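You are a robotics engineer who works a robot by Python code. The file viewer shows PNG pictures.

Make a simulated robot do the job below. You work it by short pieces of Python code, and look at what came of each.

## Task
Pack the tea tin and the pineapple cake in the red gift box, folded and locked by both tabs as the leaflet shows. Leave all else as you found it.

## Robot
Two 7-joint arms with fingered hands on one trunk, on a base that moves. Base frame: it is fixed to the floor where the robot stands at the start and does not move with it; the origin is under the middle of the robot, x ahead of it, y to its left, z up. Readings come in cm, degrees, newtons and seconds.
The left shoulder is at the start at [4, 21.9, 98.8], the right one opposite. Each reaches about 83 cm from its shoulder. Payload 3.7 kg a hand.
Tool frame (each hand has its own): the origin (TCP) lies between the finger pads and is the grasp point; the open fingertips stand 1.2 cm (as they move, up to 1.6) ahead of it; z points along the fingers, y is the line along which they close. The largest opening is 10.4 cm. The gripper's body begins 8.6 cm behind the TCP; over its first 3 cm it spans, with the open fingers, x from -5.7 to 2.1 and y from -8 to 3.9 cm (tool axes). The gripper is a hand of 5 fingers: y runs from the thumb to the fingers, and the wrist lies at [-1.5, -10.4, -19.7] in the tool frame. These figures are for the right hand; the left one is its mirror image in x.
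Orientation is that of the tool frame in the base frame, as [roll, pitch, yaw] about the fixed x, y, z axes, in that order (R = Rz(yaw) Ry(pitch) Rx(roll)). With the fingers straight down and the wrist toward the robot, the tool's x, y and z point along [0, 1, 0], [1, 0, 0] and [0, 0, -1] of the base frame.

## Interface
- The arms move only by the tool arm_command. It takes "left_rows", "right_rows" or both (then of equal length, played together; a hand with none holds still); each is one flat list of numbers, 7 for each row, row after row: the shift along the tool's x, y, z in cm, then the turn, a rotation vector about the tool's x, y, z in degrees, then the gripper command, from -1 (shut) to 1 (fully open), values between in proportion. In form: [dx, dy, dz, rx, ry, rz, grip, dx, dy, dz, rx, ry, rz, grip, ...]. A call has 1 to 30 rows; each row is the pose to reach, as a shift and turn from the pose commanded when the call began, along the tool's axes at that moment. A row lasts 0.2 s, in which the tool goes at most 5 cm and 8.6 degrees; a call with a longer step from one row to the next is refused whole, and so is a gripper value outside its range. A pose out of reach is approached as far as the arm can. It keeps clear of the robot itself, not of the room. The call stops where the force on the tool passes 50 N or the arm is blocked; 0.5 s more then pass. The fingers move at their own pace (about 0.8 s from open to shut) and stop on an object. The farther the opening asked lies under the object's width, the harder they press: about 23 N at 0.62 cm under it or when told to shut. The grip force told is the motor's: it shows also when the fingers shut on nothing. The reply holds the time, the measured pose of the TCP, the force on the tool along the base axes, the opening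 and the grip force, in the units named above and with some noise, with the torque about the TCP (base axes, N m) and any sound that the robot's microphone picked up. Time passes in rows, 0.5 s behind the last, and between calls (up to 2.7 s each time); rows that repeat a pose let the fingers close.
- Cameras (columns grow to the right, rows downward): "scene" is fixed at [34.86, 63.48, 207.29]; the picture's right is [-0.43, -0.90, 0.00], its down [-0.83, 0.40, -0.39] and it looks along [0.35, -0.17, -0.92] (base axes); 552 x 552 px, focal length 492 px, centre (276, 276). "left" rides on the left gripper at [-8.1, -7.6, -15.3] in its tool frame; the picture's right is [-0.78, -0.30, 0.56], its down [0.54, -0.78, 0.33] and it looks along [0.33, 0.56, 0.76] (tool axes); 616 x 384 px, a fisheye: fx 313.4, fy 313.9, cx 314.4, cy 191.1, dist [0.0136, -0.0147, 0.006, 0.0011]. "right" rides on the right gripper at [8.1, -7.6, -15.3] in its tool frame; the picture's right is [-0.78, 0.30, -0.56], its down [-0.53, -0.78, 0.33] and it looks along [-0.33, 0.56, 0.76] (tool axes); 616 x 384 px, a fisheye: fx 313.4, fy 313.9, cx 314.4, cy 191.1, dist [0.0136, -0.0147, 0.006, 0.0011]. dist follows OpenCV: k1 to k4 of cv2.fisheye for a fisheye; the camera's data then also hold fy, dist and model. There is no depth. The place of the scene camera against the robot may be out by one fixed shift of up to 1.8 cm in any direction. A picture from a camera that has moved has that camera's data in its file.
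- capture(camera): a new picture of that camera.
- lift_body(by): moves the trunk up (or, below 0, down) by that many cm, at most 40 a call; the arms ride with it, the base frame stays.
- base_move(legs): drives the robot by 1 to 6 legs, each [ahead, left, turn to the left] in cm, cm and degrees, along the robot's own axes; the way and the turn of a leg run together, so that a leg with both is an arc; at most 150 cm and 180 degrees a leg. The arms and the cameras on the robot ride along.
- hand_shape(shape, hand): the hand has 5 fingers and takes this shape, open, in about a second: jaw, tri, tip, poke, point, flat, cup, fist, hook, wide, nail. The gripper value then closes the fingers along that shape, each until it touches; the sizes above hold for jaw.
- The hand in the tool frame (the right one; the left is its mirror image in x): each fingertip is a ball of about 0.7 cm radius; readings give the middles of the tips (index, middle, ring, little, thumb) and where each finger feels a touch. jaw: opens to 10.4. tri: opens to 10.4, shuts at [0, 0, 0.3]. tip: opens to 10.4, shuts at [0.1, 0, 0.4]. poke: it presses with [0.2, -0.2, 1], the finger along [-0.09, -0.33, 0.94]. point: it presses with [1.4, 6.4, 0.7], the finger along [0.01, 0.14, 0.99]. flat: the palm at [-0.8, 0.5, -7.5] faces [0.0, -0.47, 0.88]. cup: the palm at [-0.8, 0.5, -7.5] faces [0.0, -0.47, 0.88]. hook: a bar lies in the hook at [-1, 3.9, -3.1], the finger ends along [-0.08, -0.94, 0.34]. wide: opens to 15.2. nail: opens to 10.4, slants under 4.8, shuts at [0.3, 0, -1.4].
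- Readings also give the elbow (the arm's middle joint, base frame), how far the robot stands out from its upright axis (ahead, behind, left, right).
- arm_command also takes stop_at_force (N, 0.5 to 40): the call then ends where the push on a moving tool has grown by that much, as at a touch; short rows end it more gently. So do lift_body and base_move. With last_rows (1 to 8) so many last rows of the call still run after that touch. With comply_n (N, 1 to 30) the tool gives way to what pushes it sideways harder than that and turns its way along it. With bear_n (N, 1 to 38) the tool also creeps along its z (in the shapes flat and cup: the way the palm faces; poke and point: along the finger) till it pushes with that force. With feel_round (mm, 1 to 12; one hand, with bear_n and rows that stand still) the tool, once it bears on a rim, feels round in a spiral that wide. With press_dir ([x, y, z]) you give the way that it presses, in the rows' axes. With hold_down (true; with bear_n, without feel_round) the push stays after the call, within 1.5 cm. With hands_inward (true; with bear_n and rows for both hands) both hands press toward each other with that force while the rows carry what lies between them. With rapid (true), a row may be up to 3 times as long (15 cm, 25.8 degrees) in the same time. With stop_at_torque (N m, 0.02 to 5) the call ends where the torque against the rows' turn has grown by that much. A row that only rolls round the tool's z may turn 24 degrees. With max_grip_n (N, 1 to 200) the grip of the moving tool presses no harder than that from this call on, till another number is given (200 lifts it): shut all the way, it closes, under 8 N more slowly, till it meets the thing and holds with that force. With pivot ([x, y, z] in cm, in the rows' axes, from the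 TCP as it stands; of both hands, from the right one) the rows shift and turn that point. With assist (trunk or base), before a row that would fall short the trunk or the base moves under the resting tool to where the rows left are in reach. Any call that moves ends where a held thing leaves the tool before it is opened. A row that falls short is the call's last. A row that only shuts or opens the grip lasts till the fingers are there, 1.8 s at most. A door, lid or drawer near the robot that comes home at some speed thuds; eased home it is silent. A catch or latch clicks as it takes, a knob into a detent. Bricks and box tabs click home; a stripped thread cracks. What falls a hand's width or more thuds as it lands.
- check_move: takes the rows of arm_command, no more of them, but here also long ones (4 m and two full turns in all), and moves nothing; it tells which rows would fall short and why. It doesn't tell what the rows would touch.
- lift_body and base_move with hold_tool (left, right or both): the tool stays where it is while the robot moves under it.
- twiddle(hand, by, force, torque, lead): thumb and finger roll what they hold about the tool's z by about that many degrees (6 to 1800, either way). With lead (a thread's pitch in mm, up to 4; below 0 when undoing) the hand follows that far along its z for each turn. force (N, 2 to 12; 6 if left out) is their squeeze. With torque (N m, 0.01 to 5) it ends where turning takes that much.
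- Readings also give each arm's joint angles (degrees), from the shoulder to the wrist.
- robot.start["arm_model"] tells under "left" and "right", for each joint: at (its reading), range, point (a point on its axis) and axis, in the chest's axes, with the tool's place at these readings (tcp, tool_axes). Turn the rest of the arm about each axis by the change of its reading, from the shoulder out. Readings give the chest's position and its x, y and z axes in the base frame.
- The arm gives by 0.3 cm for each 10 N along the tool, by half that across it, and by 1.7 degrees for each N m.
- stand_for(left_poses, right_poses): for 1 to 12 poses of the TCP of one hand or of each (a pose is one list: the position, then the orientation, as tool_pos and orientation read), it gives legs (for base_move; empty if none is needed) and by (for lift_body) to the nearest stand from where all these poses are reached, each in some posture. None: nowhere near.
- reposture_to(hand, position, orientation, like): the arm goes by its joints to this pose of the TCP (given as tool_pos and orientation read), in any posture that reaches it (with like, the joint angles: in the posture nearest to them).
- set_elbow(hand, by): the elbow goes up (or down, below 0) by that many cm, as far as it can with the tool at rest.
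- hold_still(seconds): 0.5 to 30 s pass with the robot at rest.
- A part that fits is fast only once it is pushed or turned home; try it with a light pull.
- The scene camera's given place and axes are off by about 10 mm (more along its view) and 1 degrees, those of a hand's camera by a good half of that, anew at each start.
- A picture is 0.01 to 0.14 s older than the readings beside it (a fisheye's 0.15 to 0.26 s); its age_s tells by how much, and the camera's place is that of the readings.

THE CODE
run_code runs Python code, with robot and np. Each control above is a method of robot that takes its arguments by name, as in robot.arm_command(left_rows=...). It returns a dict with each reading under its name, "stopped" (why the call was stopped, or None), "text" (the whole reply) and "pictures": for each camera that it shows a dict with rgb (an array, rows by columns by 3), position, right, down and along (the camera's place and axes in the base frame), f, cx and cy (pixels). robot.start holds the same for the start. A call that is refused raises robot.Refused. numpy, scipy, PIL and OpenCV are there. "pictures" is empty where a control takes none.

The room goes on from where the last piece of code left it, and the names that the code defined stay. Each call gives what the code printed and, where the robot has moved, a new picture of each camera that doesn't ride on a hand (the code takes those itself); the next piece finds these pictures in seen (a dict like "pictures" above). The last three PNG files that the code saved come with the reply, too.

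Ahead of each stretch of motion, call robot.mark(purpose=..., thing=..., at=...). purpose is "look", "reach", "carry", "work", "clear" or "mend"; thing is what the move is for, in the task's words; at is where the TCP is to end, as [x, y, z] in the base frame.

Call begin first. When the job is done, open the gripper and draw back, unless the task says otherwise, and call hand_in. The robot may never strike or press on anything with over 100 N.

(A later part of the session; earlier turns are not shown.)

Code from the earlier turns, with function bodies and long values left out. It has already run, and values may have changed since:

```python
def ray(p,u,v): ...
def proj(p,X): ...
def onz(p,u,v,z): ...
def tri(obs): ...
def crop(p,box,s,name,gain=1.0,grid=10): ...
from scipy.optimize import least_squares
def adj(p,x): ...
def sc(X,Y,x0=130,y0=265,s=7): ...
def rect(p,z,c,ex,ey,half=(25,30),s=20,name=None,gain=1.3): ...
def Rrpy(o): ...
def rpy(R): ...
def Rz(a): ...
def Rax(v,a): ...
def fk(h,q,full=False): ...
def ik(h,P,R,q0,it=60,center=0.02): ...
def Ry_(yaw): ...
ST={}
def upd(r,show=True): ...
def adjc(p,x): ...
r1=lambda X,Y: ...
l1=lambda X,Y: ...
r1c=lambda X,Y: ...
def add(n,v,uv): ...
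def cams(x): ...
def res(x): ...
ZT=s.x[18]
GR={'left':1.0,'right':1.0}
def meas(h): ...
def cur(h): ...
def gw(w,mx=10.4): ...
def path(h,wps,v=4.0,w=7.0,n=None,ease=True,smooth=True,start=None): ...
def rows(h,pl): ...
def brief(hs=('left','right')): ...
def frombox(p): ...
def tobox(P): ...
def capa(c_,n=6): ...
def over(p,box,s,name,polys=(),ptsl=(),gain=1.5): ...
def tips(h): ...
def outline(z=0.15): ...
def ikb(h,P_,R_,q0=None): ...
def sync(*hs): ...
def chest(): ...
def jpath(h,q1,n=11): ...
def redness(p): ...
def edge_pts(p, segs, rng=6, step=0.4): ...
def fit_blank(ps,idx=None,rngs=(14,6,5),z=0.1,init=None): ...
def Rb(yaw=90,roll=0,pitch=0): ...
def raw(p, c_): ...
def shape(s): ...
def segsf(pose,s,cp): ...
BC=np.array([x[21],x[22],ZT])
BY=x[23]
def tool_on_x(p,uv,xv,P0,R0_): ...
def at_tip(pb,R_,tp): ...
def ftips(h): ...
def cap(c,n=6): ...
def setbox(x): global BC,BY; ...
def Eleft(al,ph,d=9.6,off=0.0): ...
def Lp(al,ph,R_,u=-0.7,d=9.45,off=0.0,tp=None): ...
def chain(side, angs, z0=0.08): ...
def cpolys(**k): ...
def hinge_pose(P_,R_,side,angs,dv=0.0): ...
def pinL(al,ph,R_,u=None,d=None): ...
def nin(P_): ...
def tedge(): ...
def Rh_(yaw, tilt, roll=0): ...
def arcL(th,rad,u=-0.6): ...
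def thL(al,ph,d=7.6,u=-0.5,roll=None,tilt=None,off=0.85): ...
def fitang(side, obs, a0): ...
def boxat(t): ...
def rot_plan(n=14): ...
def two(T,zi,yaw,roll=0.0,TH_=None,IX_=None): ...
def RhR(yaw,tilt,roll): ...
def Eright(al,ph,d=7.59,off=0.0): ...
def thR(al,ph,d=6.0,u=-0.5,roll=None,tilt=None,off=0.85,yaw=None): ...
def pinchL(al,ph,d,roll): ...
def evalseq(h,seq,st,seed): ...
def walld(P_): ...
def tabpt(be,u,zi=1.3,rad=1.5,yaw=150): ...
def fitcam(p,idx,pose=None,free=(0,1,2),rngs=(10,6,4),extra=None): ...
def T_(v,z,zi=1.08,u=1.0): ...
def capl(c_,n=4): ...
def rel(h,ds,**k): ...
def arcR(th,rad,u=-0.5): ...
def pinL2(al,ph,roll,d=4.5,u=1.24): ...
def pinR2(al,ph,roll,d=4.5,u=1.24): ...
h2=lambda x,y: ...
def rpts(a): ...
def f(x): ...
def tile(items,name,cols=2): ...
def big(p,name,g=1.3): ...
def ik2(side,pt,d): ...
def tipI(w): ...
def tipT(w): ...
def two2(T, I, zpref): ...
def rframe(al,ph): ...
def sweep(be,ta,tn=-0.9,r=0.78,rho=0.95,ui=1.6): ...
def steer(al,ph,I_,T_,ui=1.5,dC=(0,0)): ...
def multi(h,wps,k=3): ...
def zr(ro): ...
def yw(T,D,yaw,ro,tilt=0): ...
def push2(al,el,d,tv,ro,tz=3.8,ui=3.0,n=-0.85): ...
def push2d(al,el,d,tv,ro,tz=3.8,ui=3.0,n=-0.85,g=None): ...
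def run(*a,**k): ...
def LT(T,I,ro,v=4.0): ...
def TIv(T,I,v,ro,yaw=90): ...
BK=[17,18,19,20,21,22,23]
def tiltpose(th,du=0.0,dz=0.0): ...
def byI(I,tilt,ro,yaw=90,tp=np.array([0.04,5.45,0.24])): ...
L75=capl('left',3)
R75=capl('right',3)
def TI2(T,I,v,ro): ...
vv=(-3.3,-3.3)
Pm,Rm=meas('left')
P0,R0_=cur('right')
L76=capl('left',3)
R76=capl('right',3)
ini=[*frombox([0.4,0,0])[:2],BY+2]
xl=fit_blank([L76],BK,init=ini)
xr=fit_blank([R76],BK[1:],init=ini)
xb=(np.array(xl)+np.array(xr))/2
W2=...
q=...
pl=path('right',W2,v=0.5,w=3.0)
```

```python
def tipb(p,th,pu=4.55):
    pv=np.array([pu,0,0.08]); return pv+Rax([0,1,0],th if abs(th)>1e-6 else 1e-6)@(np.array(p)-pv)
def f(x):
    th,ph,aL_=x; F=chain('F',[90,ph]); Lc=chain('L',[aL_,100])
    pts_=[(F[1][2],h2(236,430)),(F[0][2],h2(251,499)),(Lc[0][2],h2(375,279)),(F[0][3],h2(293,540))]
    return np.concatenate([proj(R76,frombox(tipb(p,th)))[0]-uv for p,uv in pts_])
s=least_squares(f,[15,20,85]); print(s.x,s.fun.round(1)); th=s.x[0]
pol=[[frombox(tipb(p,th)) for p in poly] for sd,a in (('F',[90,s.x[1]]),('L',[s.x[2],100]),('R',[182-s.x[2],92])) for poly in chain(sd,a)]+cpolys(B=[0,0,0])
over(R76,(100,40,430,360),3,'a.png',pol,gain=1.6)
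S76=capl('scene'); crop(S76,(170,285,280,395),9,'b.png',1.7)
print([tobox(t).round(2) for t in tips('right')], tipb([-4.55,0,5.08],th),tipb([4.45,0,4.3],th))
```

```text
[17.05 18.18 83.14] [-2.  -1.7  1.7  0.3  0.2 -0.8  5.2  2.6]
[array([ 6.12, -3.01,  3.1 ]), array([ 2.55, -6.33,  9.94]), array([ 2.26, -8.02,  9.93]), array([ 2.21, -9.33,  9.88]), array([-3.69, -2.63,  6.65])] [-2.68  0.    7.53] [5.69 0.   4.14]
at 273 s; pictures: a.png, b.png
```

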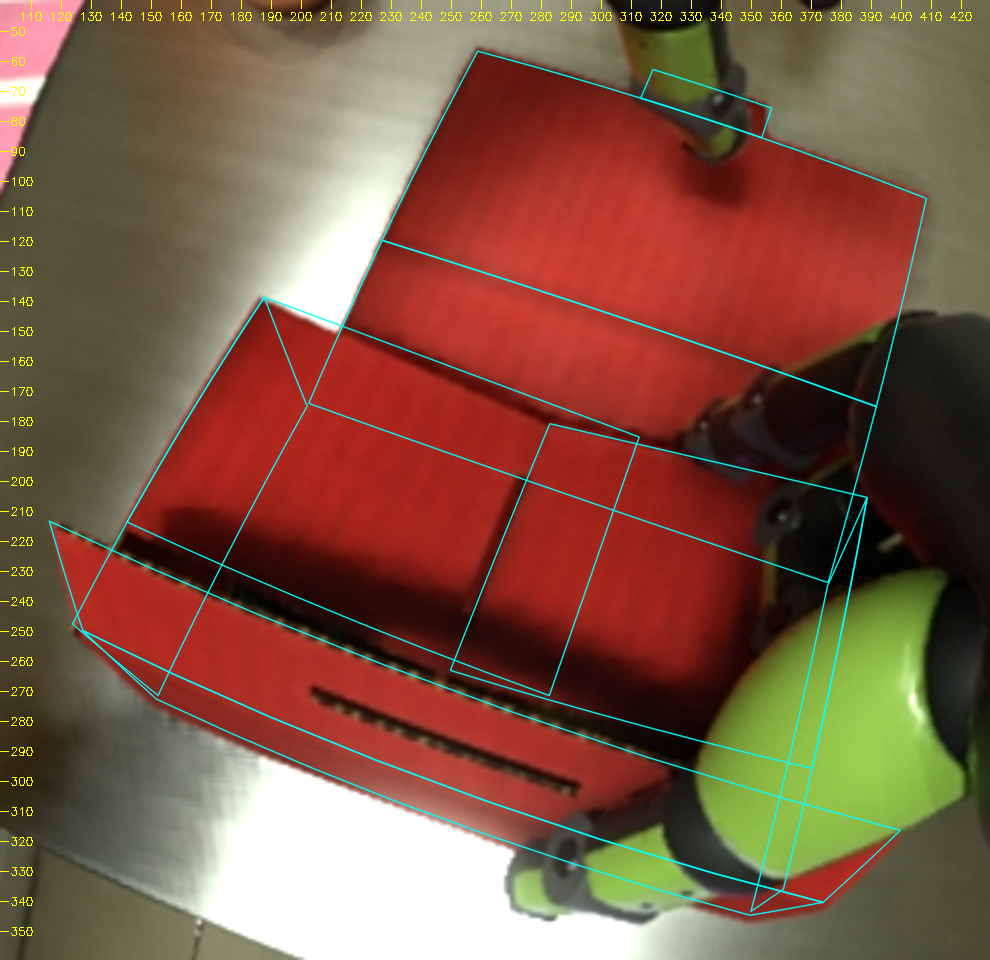

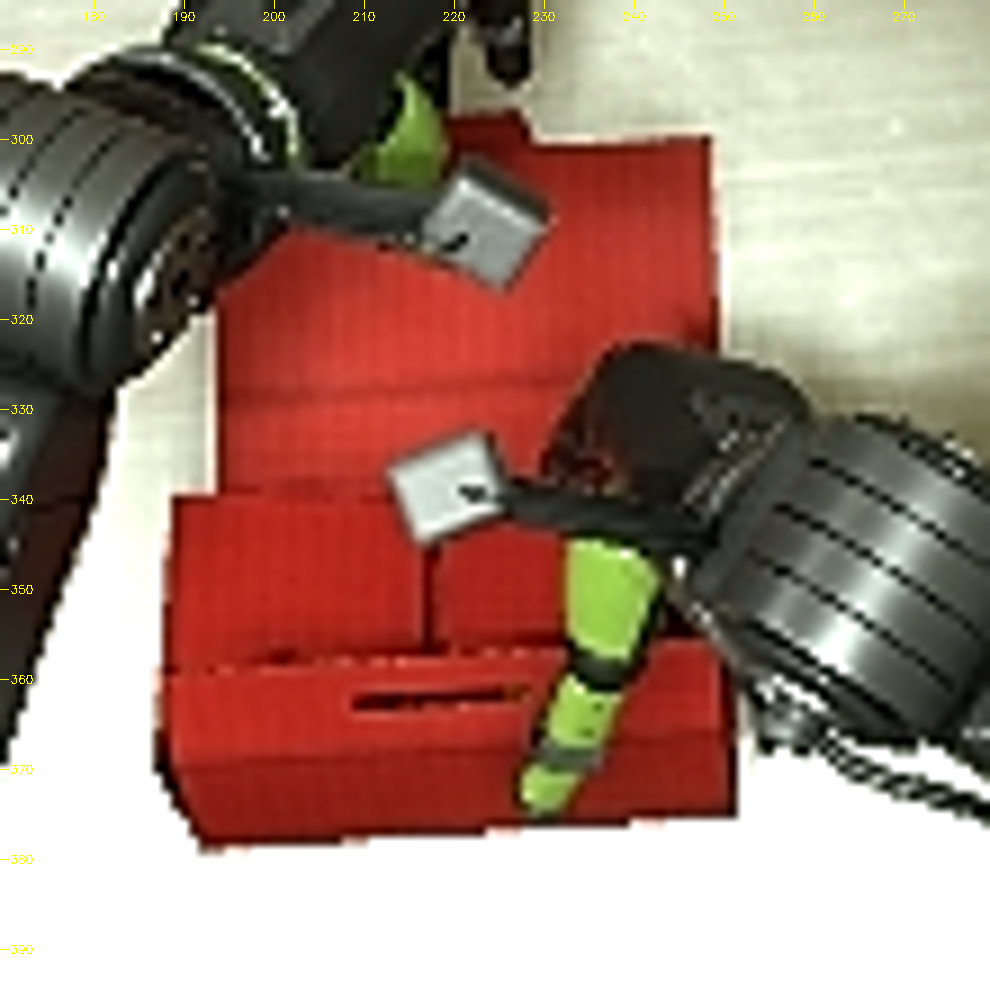

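```python
sync('right'); P0,R0_=cur('right')
Qb=Rax([0,1,0],-17.0); pvb=np.array([4.55,0,0.08]); GRIP0=(pvb+Qb@(tobox(P0)+[0,0,0.2]-pvb),Qb@Rz(-BY)@R0_)
def backpose(th): Q=Rax([0,1,0],th); return (frombox(pvb+Q@(GRIP0[0]-pvb)),Rz(BY)@Q@GRIP0[1])
GR['right']=gw(7.0)
W3=[backpose(12),backpose(6),tiltpose(0),tiltpose(4.5),tiltpose(9)]
pl=path('right',W3,v=0.6,w=2.6,smooth=False); print(len(pl))
robot.mark(purpose='mend',thing='red gift box, tipped forward to lift the lid',at=[float(x) for x in W3[-1][0]])
r=run(right=pl,max_grip_n=12); ftips('right')
L77=capl('left',3); R77=capl('right',3); big(R77,'b.png',1.5); big(L77,'a.png',1.5)
```

```text
12
t 275.7 stopped None {}
right pos [64.74 61.99 86.51] box [-0.69 -3.14  4.61] rpy [172.3, -24.8, 68.8] F [0.6, 0.1, 6.2] w 9.16 gf 11.5 q [ 100.    5.  -93.   88. -124.   61.  -81.] el [ 31.  35. 103.]
    right_touch [[-0.29, 4.83, 0.86], None, None, None, [0.1, -3.89, 0.57]]
right index [ 3.95 -2.93  4.7 ] thumb [-4.92 -2.71  3.74] tool [0.13, 4.6, 0.58] [0.12, -4.32, 0.44]
  touch [array([ 4.22, -3.2 ,  4.3 ]), None, None, None, array([-4.48, -2.69,  3.67])]
at 276 s; pictures: scene, b.png, a.png
```

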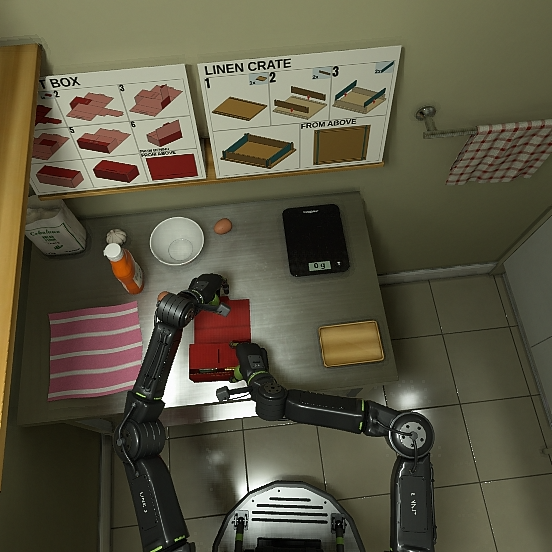

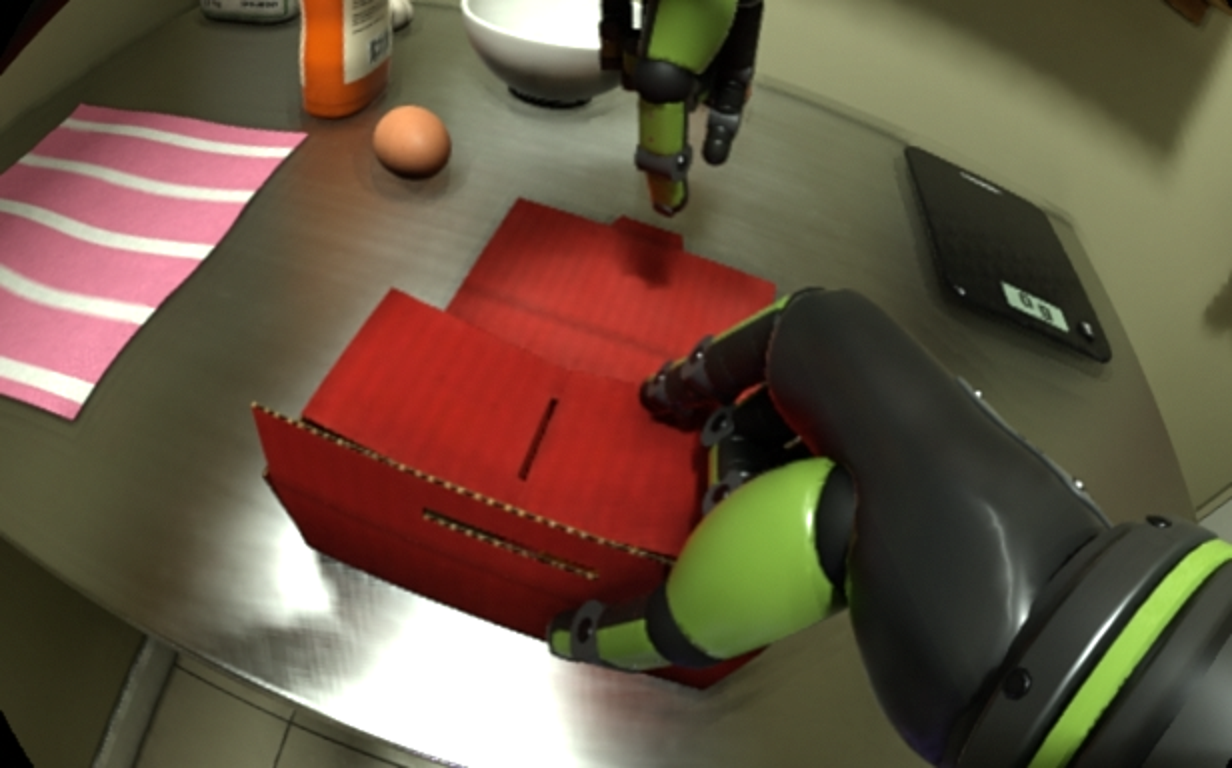

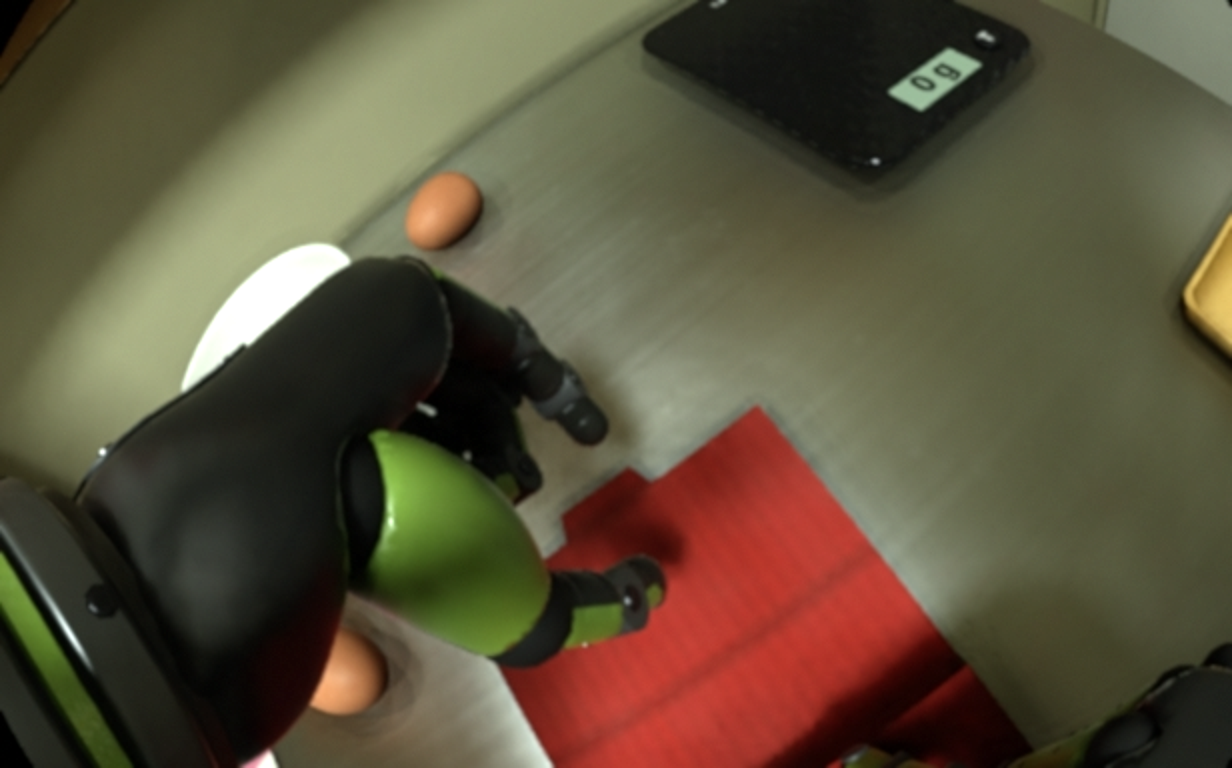

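```python
for nm,a,b in [('lid far right',(757,405),(775,285)),('tab tip right',(630,467),(682,236)),('tab tip left',(562,517),(622,215)),('top back right',(962,665),(None,None))][:3]:
    X,e=tri([(L77,*h2(*a)),(R77,*h2(*b))]); print(nm,tobox(X),e)
for nm,a,b in [('flat ref lid far right',(759,415),(818,211))]:
    X,e=tri([(L76,*h2(*a)),(R76,*h2(*b))]); print(nm,tobox(X),e)
tile([(L76,(260,180,460,340),4,1.8),(L77,(260,180,460,340),4,1.8)],'a.png')
crop(R77,(200,80,400,220),6,'b.png',1.8)
```

```text
lid far right [17.19 -7.59  1.01] [0.02, 0.02]
tab tip right [18.27 -1.89  1.23] [0.05, 0.05]
tab tip left [18.19  1.63  1.32] [0.07, 0.07]
flat ref lid far right [17.05 -7.54  0.34] [0.01, 0.01]
at 276 s; pictures: t.png, a.png, b.png
```

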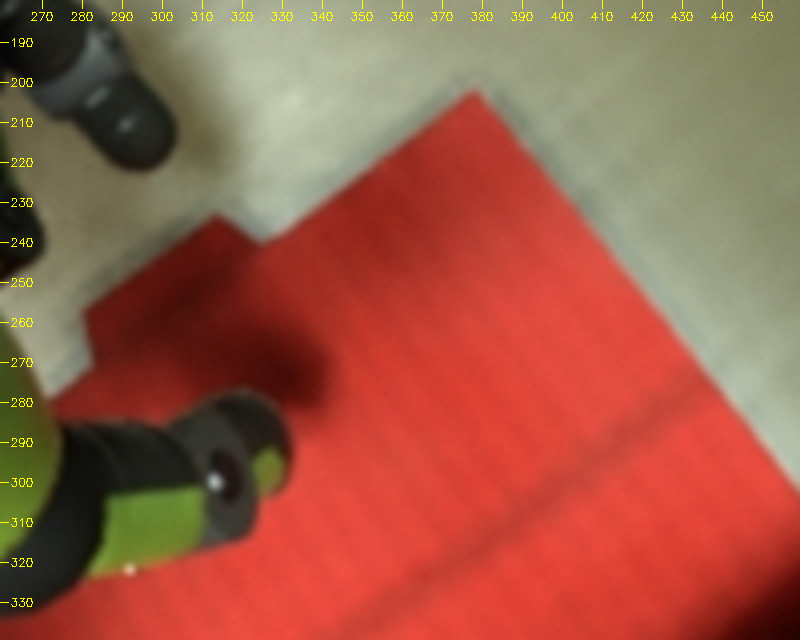

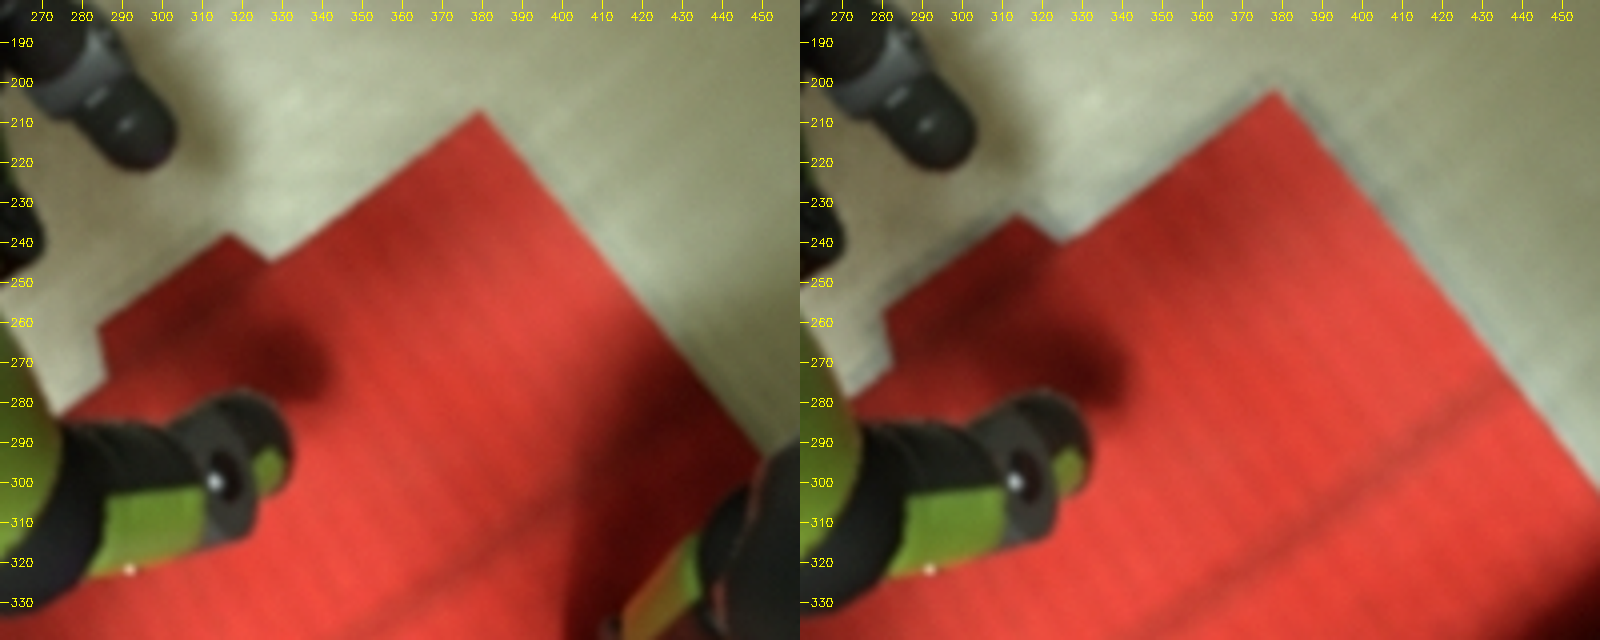

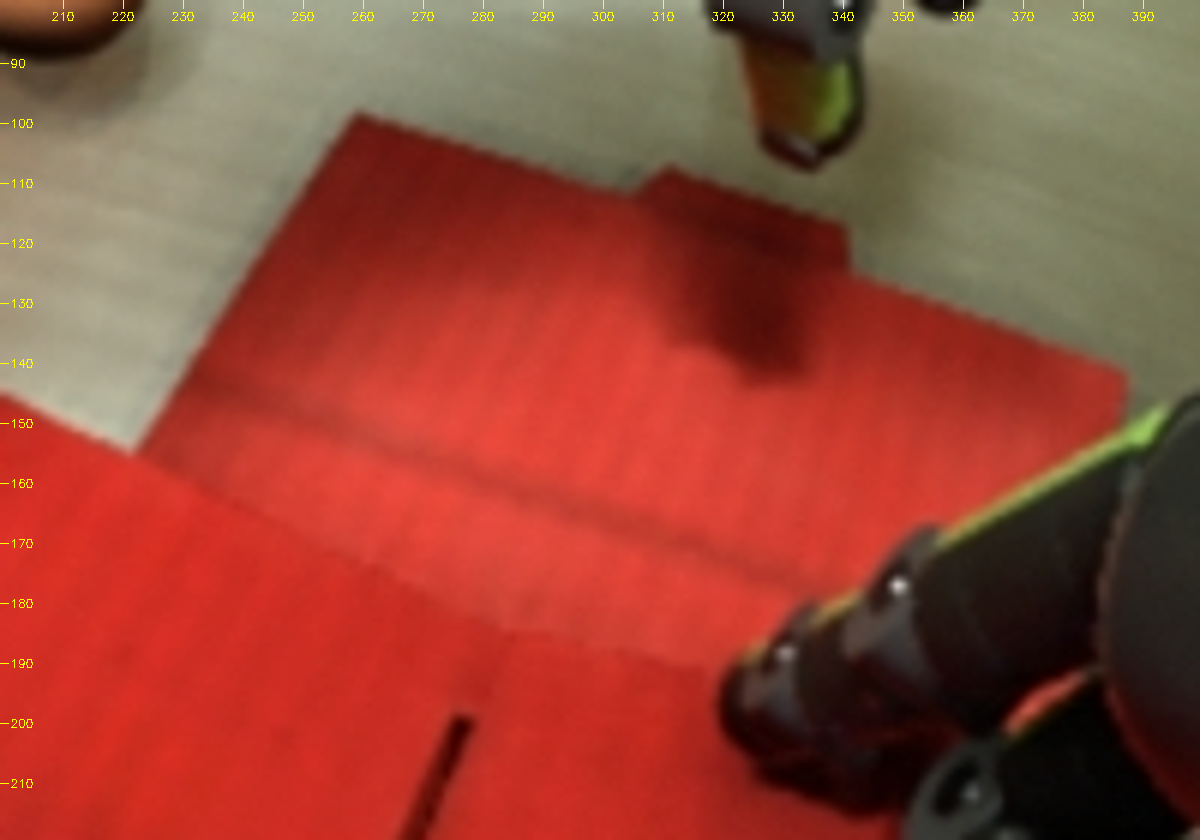

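```python
IXNL=np.array([0.24,2.19,-1.47]); THNL=np.array([-0.22,-2.76,-1.52])
q=ST['left_joint angles']
for tl,ro,yaw in [(-14,-8,90),(-14,-15,90),(-18,-8,90),(-14,-8,100)]:
    R_=Rh_(yaw,tl,ro); P_=at_tip([19.9,-0.1,0.8],R_,IXNL); print(tl,ro,yaw,ikb('left',P_,R_),tobox(P_+R_@THNL),'cam',tobox(P_+R_@np.array([-8.1,-7.6,-15.3])).round())
print('Rcam',tobox(R77['position']),'egg',tobox([88.9,70.6,84]),'bottle',tobox([96,77.5,84]),BC,BY,nin(BC))
print(tobox(meas('left')[0]))
```

```text
-14 -8 90 (array([ 94.,   5., -58.,   6.,  63., -73.,   6.]), np.float64(0.17), 4, array([ 52.,  76., 101.])) [15.11 -0.38  2.1 ] cam [14. -6. 18.]
-14 -15 90 (array([ 92.,   8., -54.,   8.,  67., -72.,   5.]), np.float64(0.08), 6, array([ 53.,  77., 100.])) [15.11 -0.22  2.12] cam [14. -4. 18.]
-18 -8 90 (array([ 91.,  11., -61.,  19.,  65., -79.,  13.]), np.float64(2.14), 17, array([54., 79., 99.])) [15.21 -0.34  2.43] cam [15. -6. 18.]
-14 -8 100 (array([ 94.,   4., -59.,   7.,  60., -74.,  19.]), np.float64(0.16), 5, array([ 52.,  75., 101.])) [15.26 -1.2   2.21] cam [15. -7. 18.]
Rcam [-10.59  -1.64  21.55] egg [18.32 14.08  2.1 ] bottle [22.23 23.18  2.1 ] [66.58 64.63 81.9 ] -22.570968437570052 9.61286277493359
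[14.9  -1.61  7.88]
at 276 s; pictures: none, as the robot has not moved
```

```python
robot.mark(purpose='reach',thing='tab of the lid of the red gift box',at=[float(x) for x in frombox([17.5,0,2])])
r=robot.base_move(legs=[[4.5,0,0]],hold_tool='right'); upd(r,False); sync(); print(r['stopped'],r['robot x, y, heading']); brief(); ftips('right')
r=robot.hand_shape(shape='nail',hand='left'); upd(r,False); GR['left']=1.0; sync()
Rn=Rh_(90,-15,-10); Pn=at_tip([19.9,-0.1,2.2],Rn,IXNL); print(ikb('left',Pn,Rn))
pl=path('left',[(Pn,Rn,gw(4.0))],v=1.3,w=4); r=run(left=pl,max_grip_n=8); ftips('left')
L78=capl('left',3); R78=capl('right',3); big(L78,'a.png',1.5); big(R78,'b.png',1.5)
```

```text
None [14.23, 70.64, -27.8]
left pos [83.79 55.39 89.77] box [19.44 -1.93  7.87] rpy [-179.3, 15.3, 54.9] F [-0.3, 0.0, 0.1] w 4.01 gf 0.1 q [ 86.  27. -53.  54.  69. -76.  18.] el [60. 85. 97.]
right pos [64.72 61.97 86.52] box [-0.7  -3.17  4.62] rpy [172.0, -24.8, 69.0] F [-2.2, 0.3, 6.3] w 9.09 gf 12.0 q [ 101.    6.  -93.   98. -127.   67.  -73.] el [ 34.  33. 104.]
    right_touch [[-0.28, 4.78, 1.01], None, None, None, [0.1, -3.91, 0.48]]
right index [ 3.77 -2.98  4.72] thumb [-5.04 -2.87  3.77] tool [0.1, 4.44, 0.56] [0.02, -4.42, 0.34]
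  touch [array([ 4.18, -3.15,  4.2 ]), None, None, None, array([-4.52, -2.76,  3.74])]
(array([ 89.,  26., -70.,  48.,  75., -80.,  28.]), np.float64(0.0), 35, array([60., 84., 98.]))
t 280.3 stopped None {}
left pos [82.38 57.57 83.24] box [17.3  -0.45  1.34] rpy [-165.1, 9.9, 67.3] F [-0.6, -0.4, 0.0] w 4.06 gf 0.0 q [ 84.  24. -58.  49.  64. -85.  27.] el [59. 84. 96.]
left index [20.17 -0.53  2.04] thumb [15.03 -0.17  3.5 ] tool [-0.19, 2.6, -1.39] [-0.1, -2.75, -1.52]
at 280 s; pictures: scene, a.png, b.png
```

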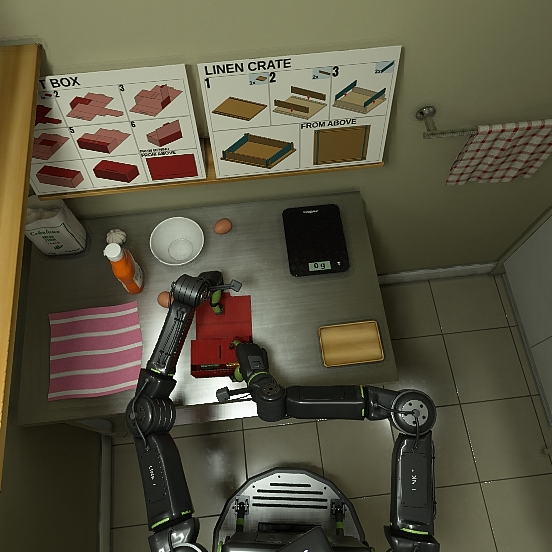

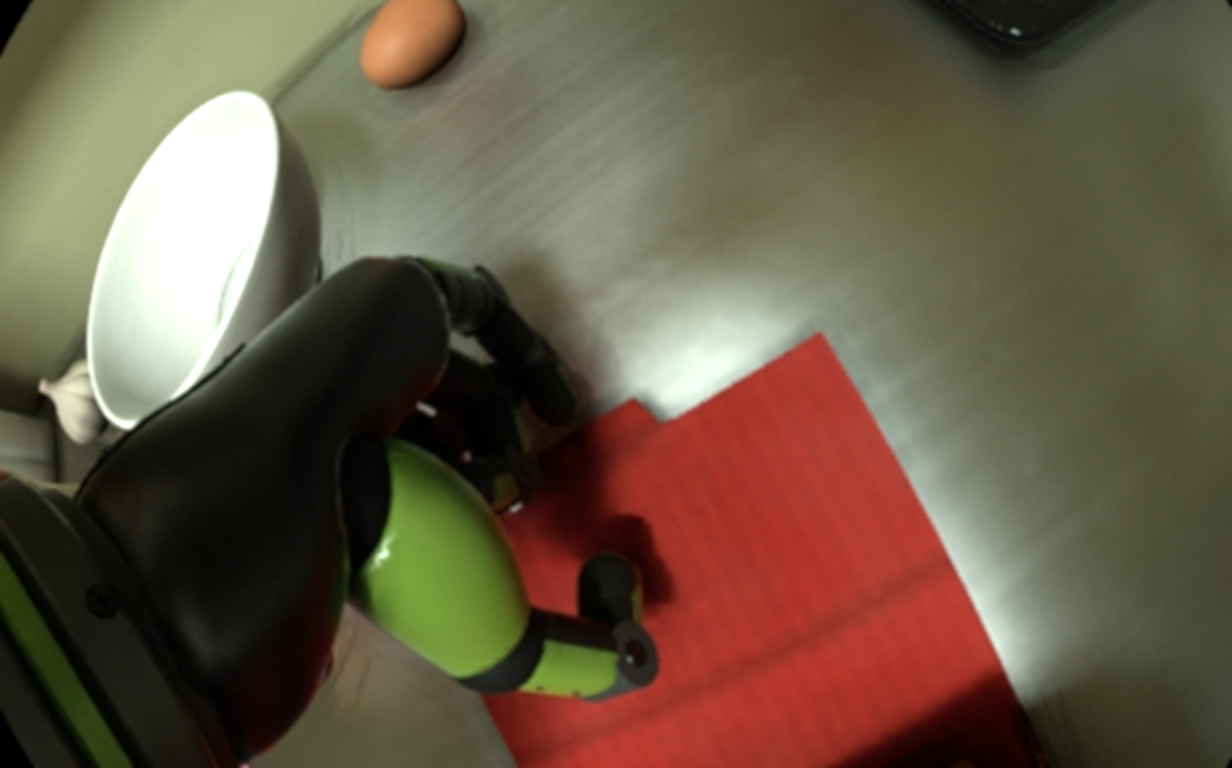

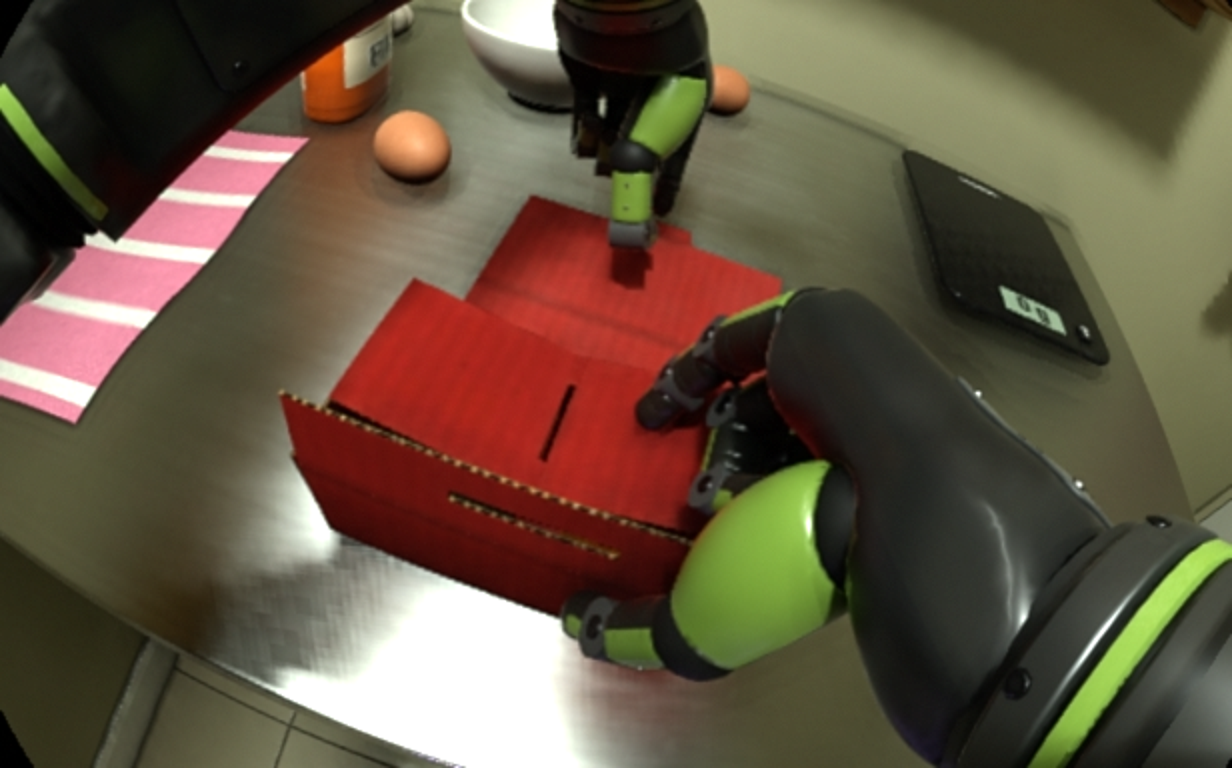

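```python
ftips('right'); brief(['right'])
Z={}
for nm,a,b in [('lid far right',(821,332),(782,277)),('tab tip right',(635,398),(691,233))]:
    X,e=tri([(L78,*h2(*a)),(R78,*h2(*b))]); Z[nm]=X; print(nm,tobox(X),e)
def fitbox(obs,x0,names):
    # obs: (pic, fn(params)->box point, uv); params after x,y,yaw
    def f(x):
        R=Rz(x[2]); o=np.array([x[0],x[1],ZT]); return np.concatenate([proj(p,o+R@np.array(fn(dict(zip(names,x[3:])))))[0]-uv for p,fn,uv in obs])
    s=least_squares(f,np.r_[BC[0],BC[1],BY,x0]); print('box',s.x[:3],dict(zip(names,s.x[3:].round(1))),'res',s.fun.round(1)); return s.x
lidc=lambda j:(lambda k:chain('B',[k['b'],0])[1][j])
tabc=lambda s_:(lambda k:np.r_[chain('B',[k['b'],0,0])[2][1][0],s_*1.79,chain('B',[k['b'],0,0])[2][1][2]])
obs=[(L78,lidc(1),h2(821,332)),(R78,lidc(1),h2(782,277)),(R78,lidc(2),h2(531,196)),(L78,tabc(-1),h2(635,398)),(R78,tabc(-1),h2(691,233)),(L78,lambda k:chain('B',[k['b'],0])[0][1],h2(947,550)),
     (R78,lambda k:[-4.55,7.56,0.08],h2(332,528)),(R78,lambda k:chain('L',[k['aL']])[0][2],h2(414,279))]
x=fitbox(obs,[4,85],['b','aL']); setbox(x[:3]); ftips('left'); ftips('right')
print('tab tip by left cam',[tobox(onz(L78,*h2(635,398),ZT+z)) for z in (0.8,1.1)])
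```

```text
right index [ 3.19 -2.94  4.96] thumb [-4.27 -2.88  4.02] tool [0.06, 3.9, 0.43] [-0.07, -3.62, 0.34]
  touch [array([ 3.61, -3.08,  4.26]), None, None, None, array([-3.46, -2.9 ,  4.05])]
right pos [64.73 62.08 86.72] box [-0.73 -3.06  4.82] rpy [171.9, -24.9, 69.2] F [-0.2, 1.6, 3.7] w 6.06 gf 0.8 q [ 101.    6.  -92.   98. -127.   67.  -74.] el [ 34.  33. 104.]
    right_touch [[-0.37, 4.23, 1.05], None, None, None, [-0.1, -2.81, 0.41]]
lid far right [18.11 -8.03  1.43] [0.06, 0.06]
tab tip right [19.33 -2.42  1.28] [0.09, 0.09]
box [ 67.4   63.6  -22.48] {'b': np.float64(4.1), 'aL': np.float64(81.8)} res [-0.5 -1.4  0.3  2.5  0.6  0.6 -2.3 -1.6  0.2  0.9  0.7  1.6 -0.5  0.4 -0.2  1.1]
left index [19.02  0.07  2.04] thumb [13.88  0.44  3.5 ] tool [-0.19, 2.6, -1.39] [-0.1, -2.75, -1.52]
right index [ 2.04 -2.31  4.96] thumb [-5.43 -2.24  4.02] tool [0.06, 3.9, 0.43] [-0.07, -3.62, 0.34]
  touch [array([ 2.45, -2.45,  4.26]), None, None, None, array([-4.61, -2.26,  4.05])]
tab tip by left cam [array([18.31, -1.82,  0.8 ]), array([18.21, -1.87,  1.1 ])]
at 280 s; pictures: none, as the robot has not moved
```

```python
print(np.array(ST['left_fingertips']))
IXNL=np.array([-0.19,2.6,-1.39]); THNL=np.array([-0.1,-2.75,-1.52]); VT=0.8
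def NI(u,z,tl,ro=-5,v=VT): R_=Rh_(90,tl,ro); return (at_tip([u,v,z],R_,IXNL),R_)
robot.mark(purpose='reach',thing='tab of the lid of the red gift box',at=[float(x) for x in NI(18.2,0.8,-15)[0]])
sync('left'); pl=path('left',[NI(19.7,1.7,-15)],n=2,ease=False)+[(*NI(19.7,z,-15),GR['left']) for z in (1.3,1.0,0.8,0.6,0.4)]
r=run(left=pl,stop_at_force=1.8); ftips('left')
zi=tobox(tips('left')[0])[2]
if r['stopped'] is not None and zi<1.15:
    sync('left'); P0,R0_=cur('left'); F=ST['left_ft_force'][2]
    up=0.08+0.04*max(F,0)
    pl=[(P0+Rz(BY)@np.array([du,0,up]),R0_,GR['left']) for du in (-0.3,-0.7,-1.1,-1.45)]
    r=run(left=pl,stop_at_force=5); ftips('left')
L79=capl('left',3); R79=capl('right',3); crop(L79,(220,140,460,340),5,'a.png',2.0); crop(R79,(220,70,420,210),6,'b.png',1.9)
```

```text
[[-0.19  2.6  -1.39]
 [ 0.9  -0.36 -4.88]
 [ 2.48 -0.7  -5.62]
 [ 3.62 -0.84 -6.21]
 [-0.1  -2.75 -1.52]]
t 282.4 stopped stopped in row 7 (left hand): the force on the tool changed by as much as was asked; the commanded pose now lies on the row's line, as far along as the tool got {'stopped in row 7 (left hand)': "the force on the tool changed by as much as was asked; the commanded pose now lies on the row's line, as far along as the tool got"}
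left pos [83.46 58.02 81.99] box [16.97  0.98  0.09] rpy [-165.1, 5.2, 67.3] F [-0.1, -0.4, 0.8] w 4.06 gf 0.0 q [ 85.  22. -60.  45.  62. -84.  25.] el [59. 83. 96.]
    left_touch [[-0.39, 3.2, -0.84], None, None, None, None]
left index [19.99  0.82  0.81] thumb [14.65  1.11  2.11] tool [-0.22, 2.73, -1.45] [-0.07, -2.77, -1.35]
  touch [array([20.28,  0.58,  0.12]), None, None, None, None]
t 283.7 stopped None {}
left pos [81.99 58.45 82.11] box [15.45  0.82  0.21] rpy [-165.1, 5.2, 67.3] F [0.1, -0.2, 1.7] w 4.11 gf 0.1 q [ 83.  25. -59.  54.  62. -86.  29.] el [60. 85. 95.]
    left_touch [[-0.46, 3.23, -0.9], None, None, None, None]
left index [18.49  0.69  0.8 ] thumb [13.12  0.94  2.23] tool [-0.17, 2.79, -1.34] [-0.07, -2.77, -1.35]
  touch [array([18.8 ,  0.35,  0.29]), None, None, None, None]
at 284 s; pictures: scene, a.png, b.png
```

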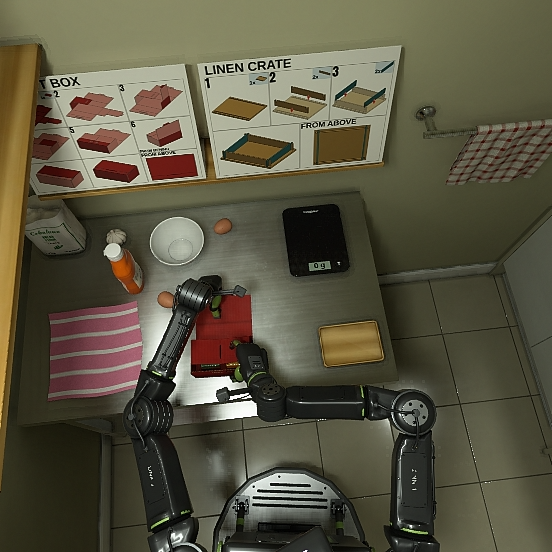

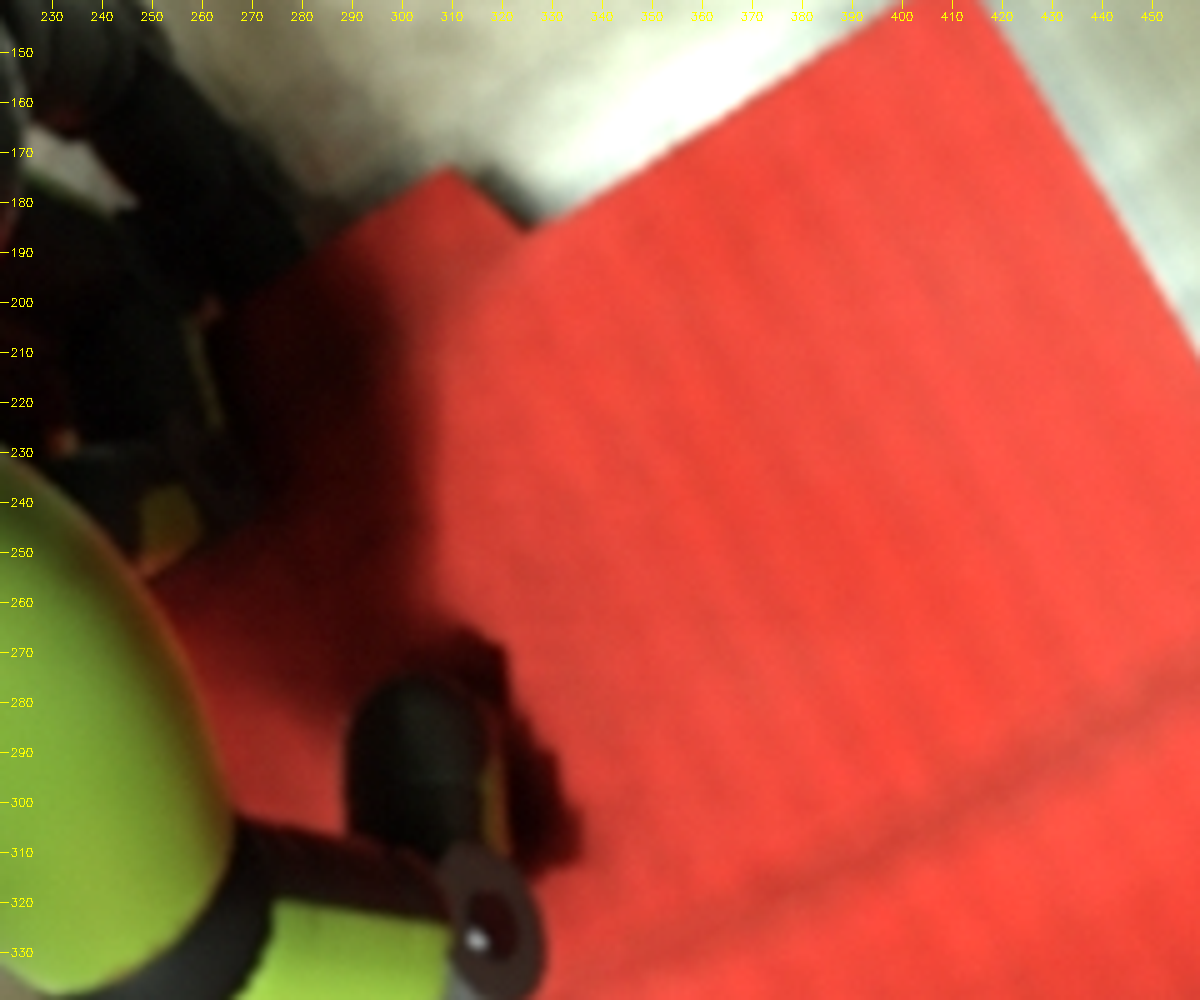

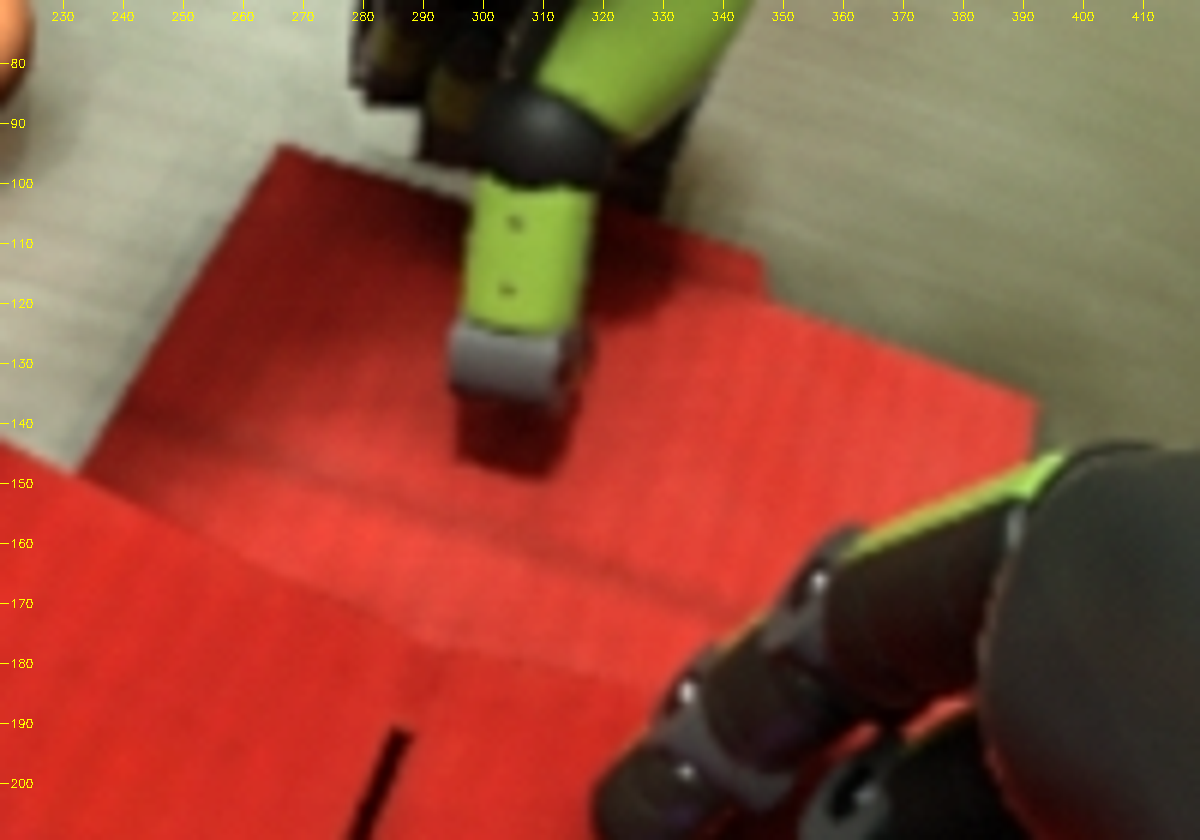

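```python
import inspect
L80=capl('left'); R80=capl('right'); S80=capl('scene')
big(L80,'L.png'); big(R80,'R.png')
print(proj(S80,frombox([5,0,0])))
crop(S80,(170,130,330,290),6,'S.png',1.2)
brief(); ftips('left'); ftips('right')
print([k for k in ST])
print(tips('left').shape, [tobox(t) for t in tips('left')],[tobox(t) for t in tips('right')])
```

```text
[[223.93 340.11]]
left pos [81.99 58.45 82.11] box [15.45  0.82  0.21] rpy [-165.1, 5.2, 67.3] F [0.1, -0.2, 1.7] w 4.11 gf 0.1 q [ 83.  25. -59.  54.  62. -86.  29.] el [60. 85. 95.]
    left_touch [[-0.46, 3.23, -0.9], None, None, None, None]
right pos [64.7  62.07 86.74] box [-1.91 -2.45  4.84] rpy [171.9, -24.8, 69.2] F [-1.1, 1.1, 0.5] w 6.13 gf 0.5 q [ 101.    6.  -92.   98. -127.   67.  -74.] el [ 34.  33. 104.]
    right_touch [[-0.49, 4.32, 1.04], None, None, None, [-0.04, -2.89, 0.44]]
left index [18.49  0.69  0.8 ] thumb [13.12  0.94  2.23] tool [-0.17, 2.79, -1.34] [-0.07, -2.77, -1.35]
  touch [array([18.8 ,  0.35,  0.29]), None, None, None, None]
right index [ 2.12 -2.4   4.99] thumb [-5.45 -2.26  4.04] tool [0.0, 4.01, 0.4] [-0.07, -3.62, 0.34]
  touch [array([ 2.52, -2.59,  4.25]), None, None, None, array([-4.72, -2.21,  4.06])]
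['stopped', 'clock', 'left_tool_pos', 'left_orientation', 'left_ft_force', 'left_ft_torque', 'left_width', 'left_gripper_force', 'left_shape', 'left_fingertips', 'left_joint angles', 'left_elbow', 'right_tool_pos', 'right_orientation', 'right_ft_force', 'right_ft_torque', 'right_width', 'right_gripper_force', 'right_shape', 'right_fingertips', 'right_joint angles', 'right_elbow', 'trunk travel left (down, up)', 'robot x, y, heading', 'stands out', 'chest position', 'chest axes', 'arm_model', 'left_touch', 'right_touch', "left joints allow a turn about the tool's z of"]
(5, 3) [array([18.49,  0.69,  0.8 ]), array([16.32,  2.07,  4.7 ]), array([16.23,  3.8 ,  5.45]), array([16.27,  5.05,  5.95]), array([13.12,  0.94,  2.23])] [array([ 2.12, -2.4 ,  4.99]), array([-2.8, -5.3,  8.8]), array([-3.11, -7.09,  8.88]), array([-3.49, -8.41,  8.88]), array([-5.45, -2.26,  4.04])]
at 284 s; pictures: L.png, R.png, S.png
```

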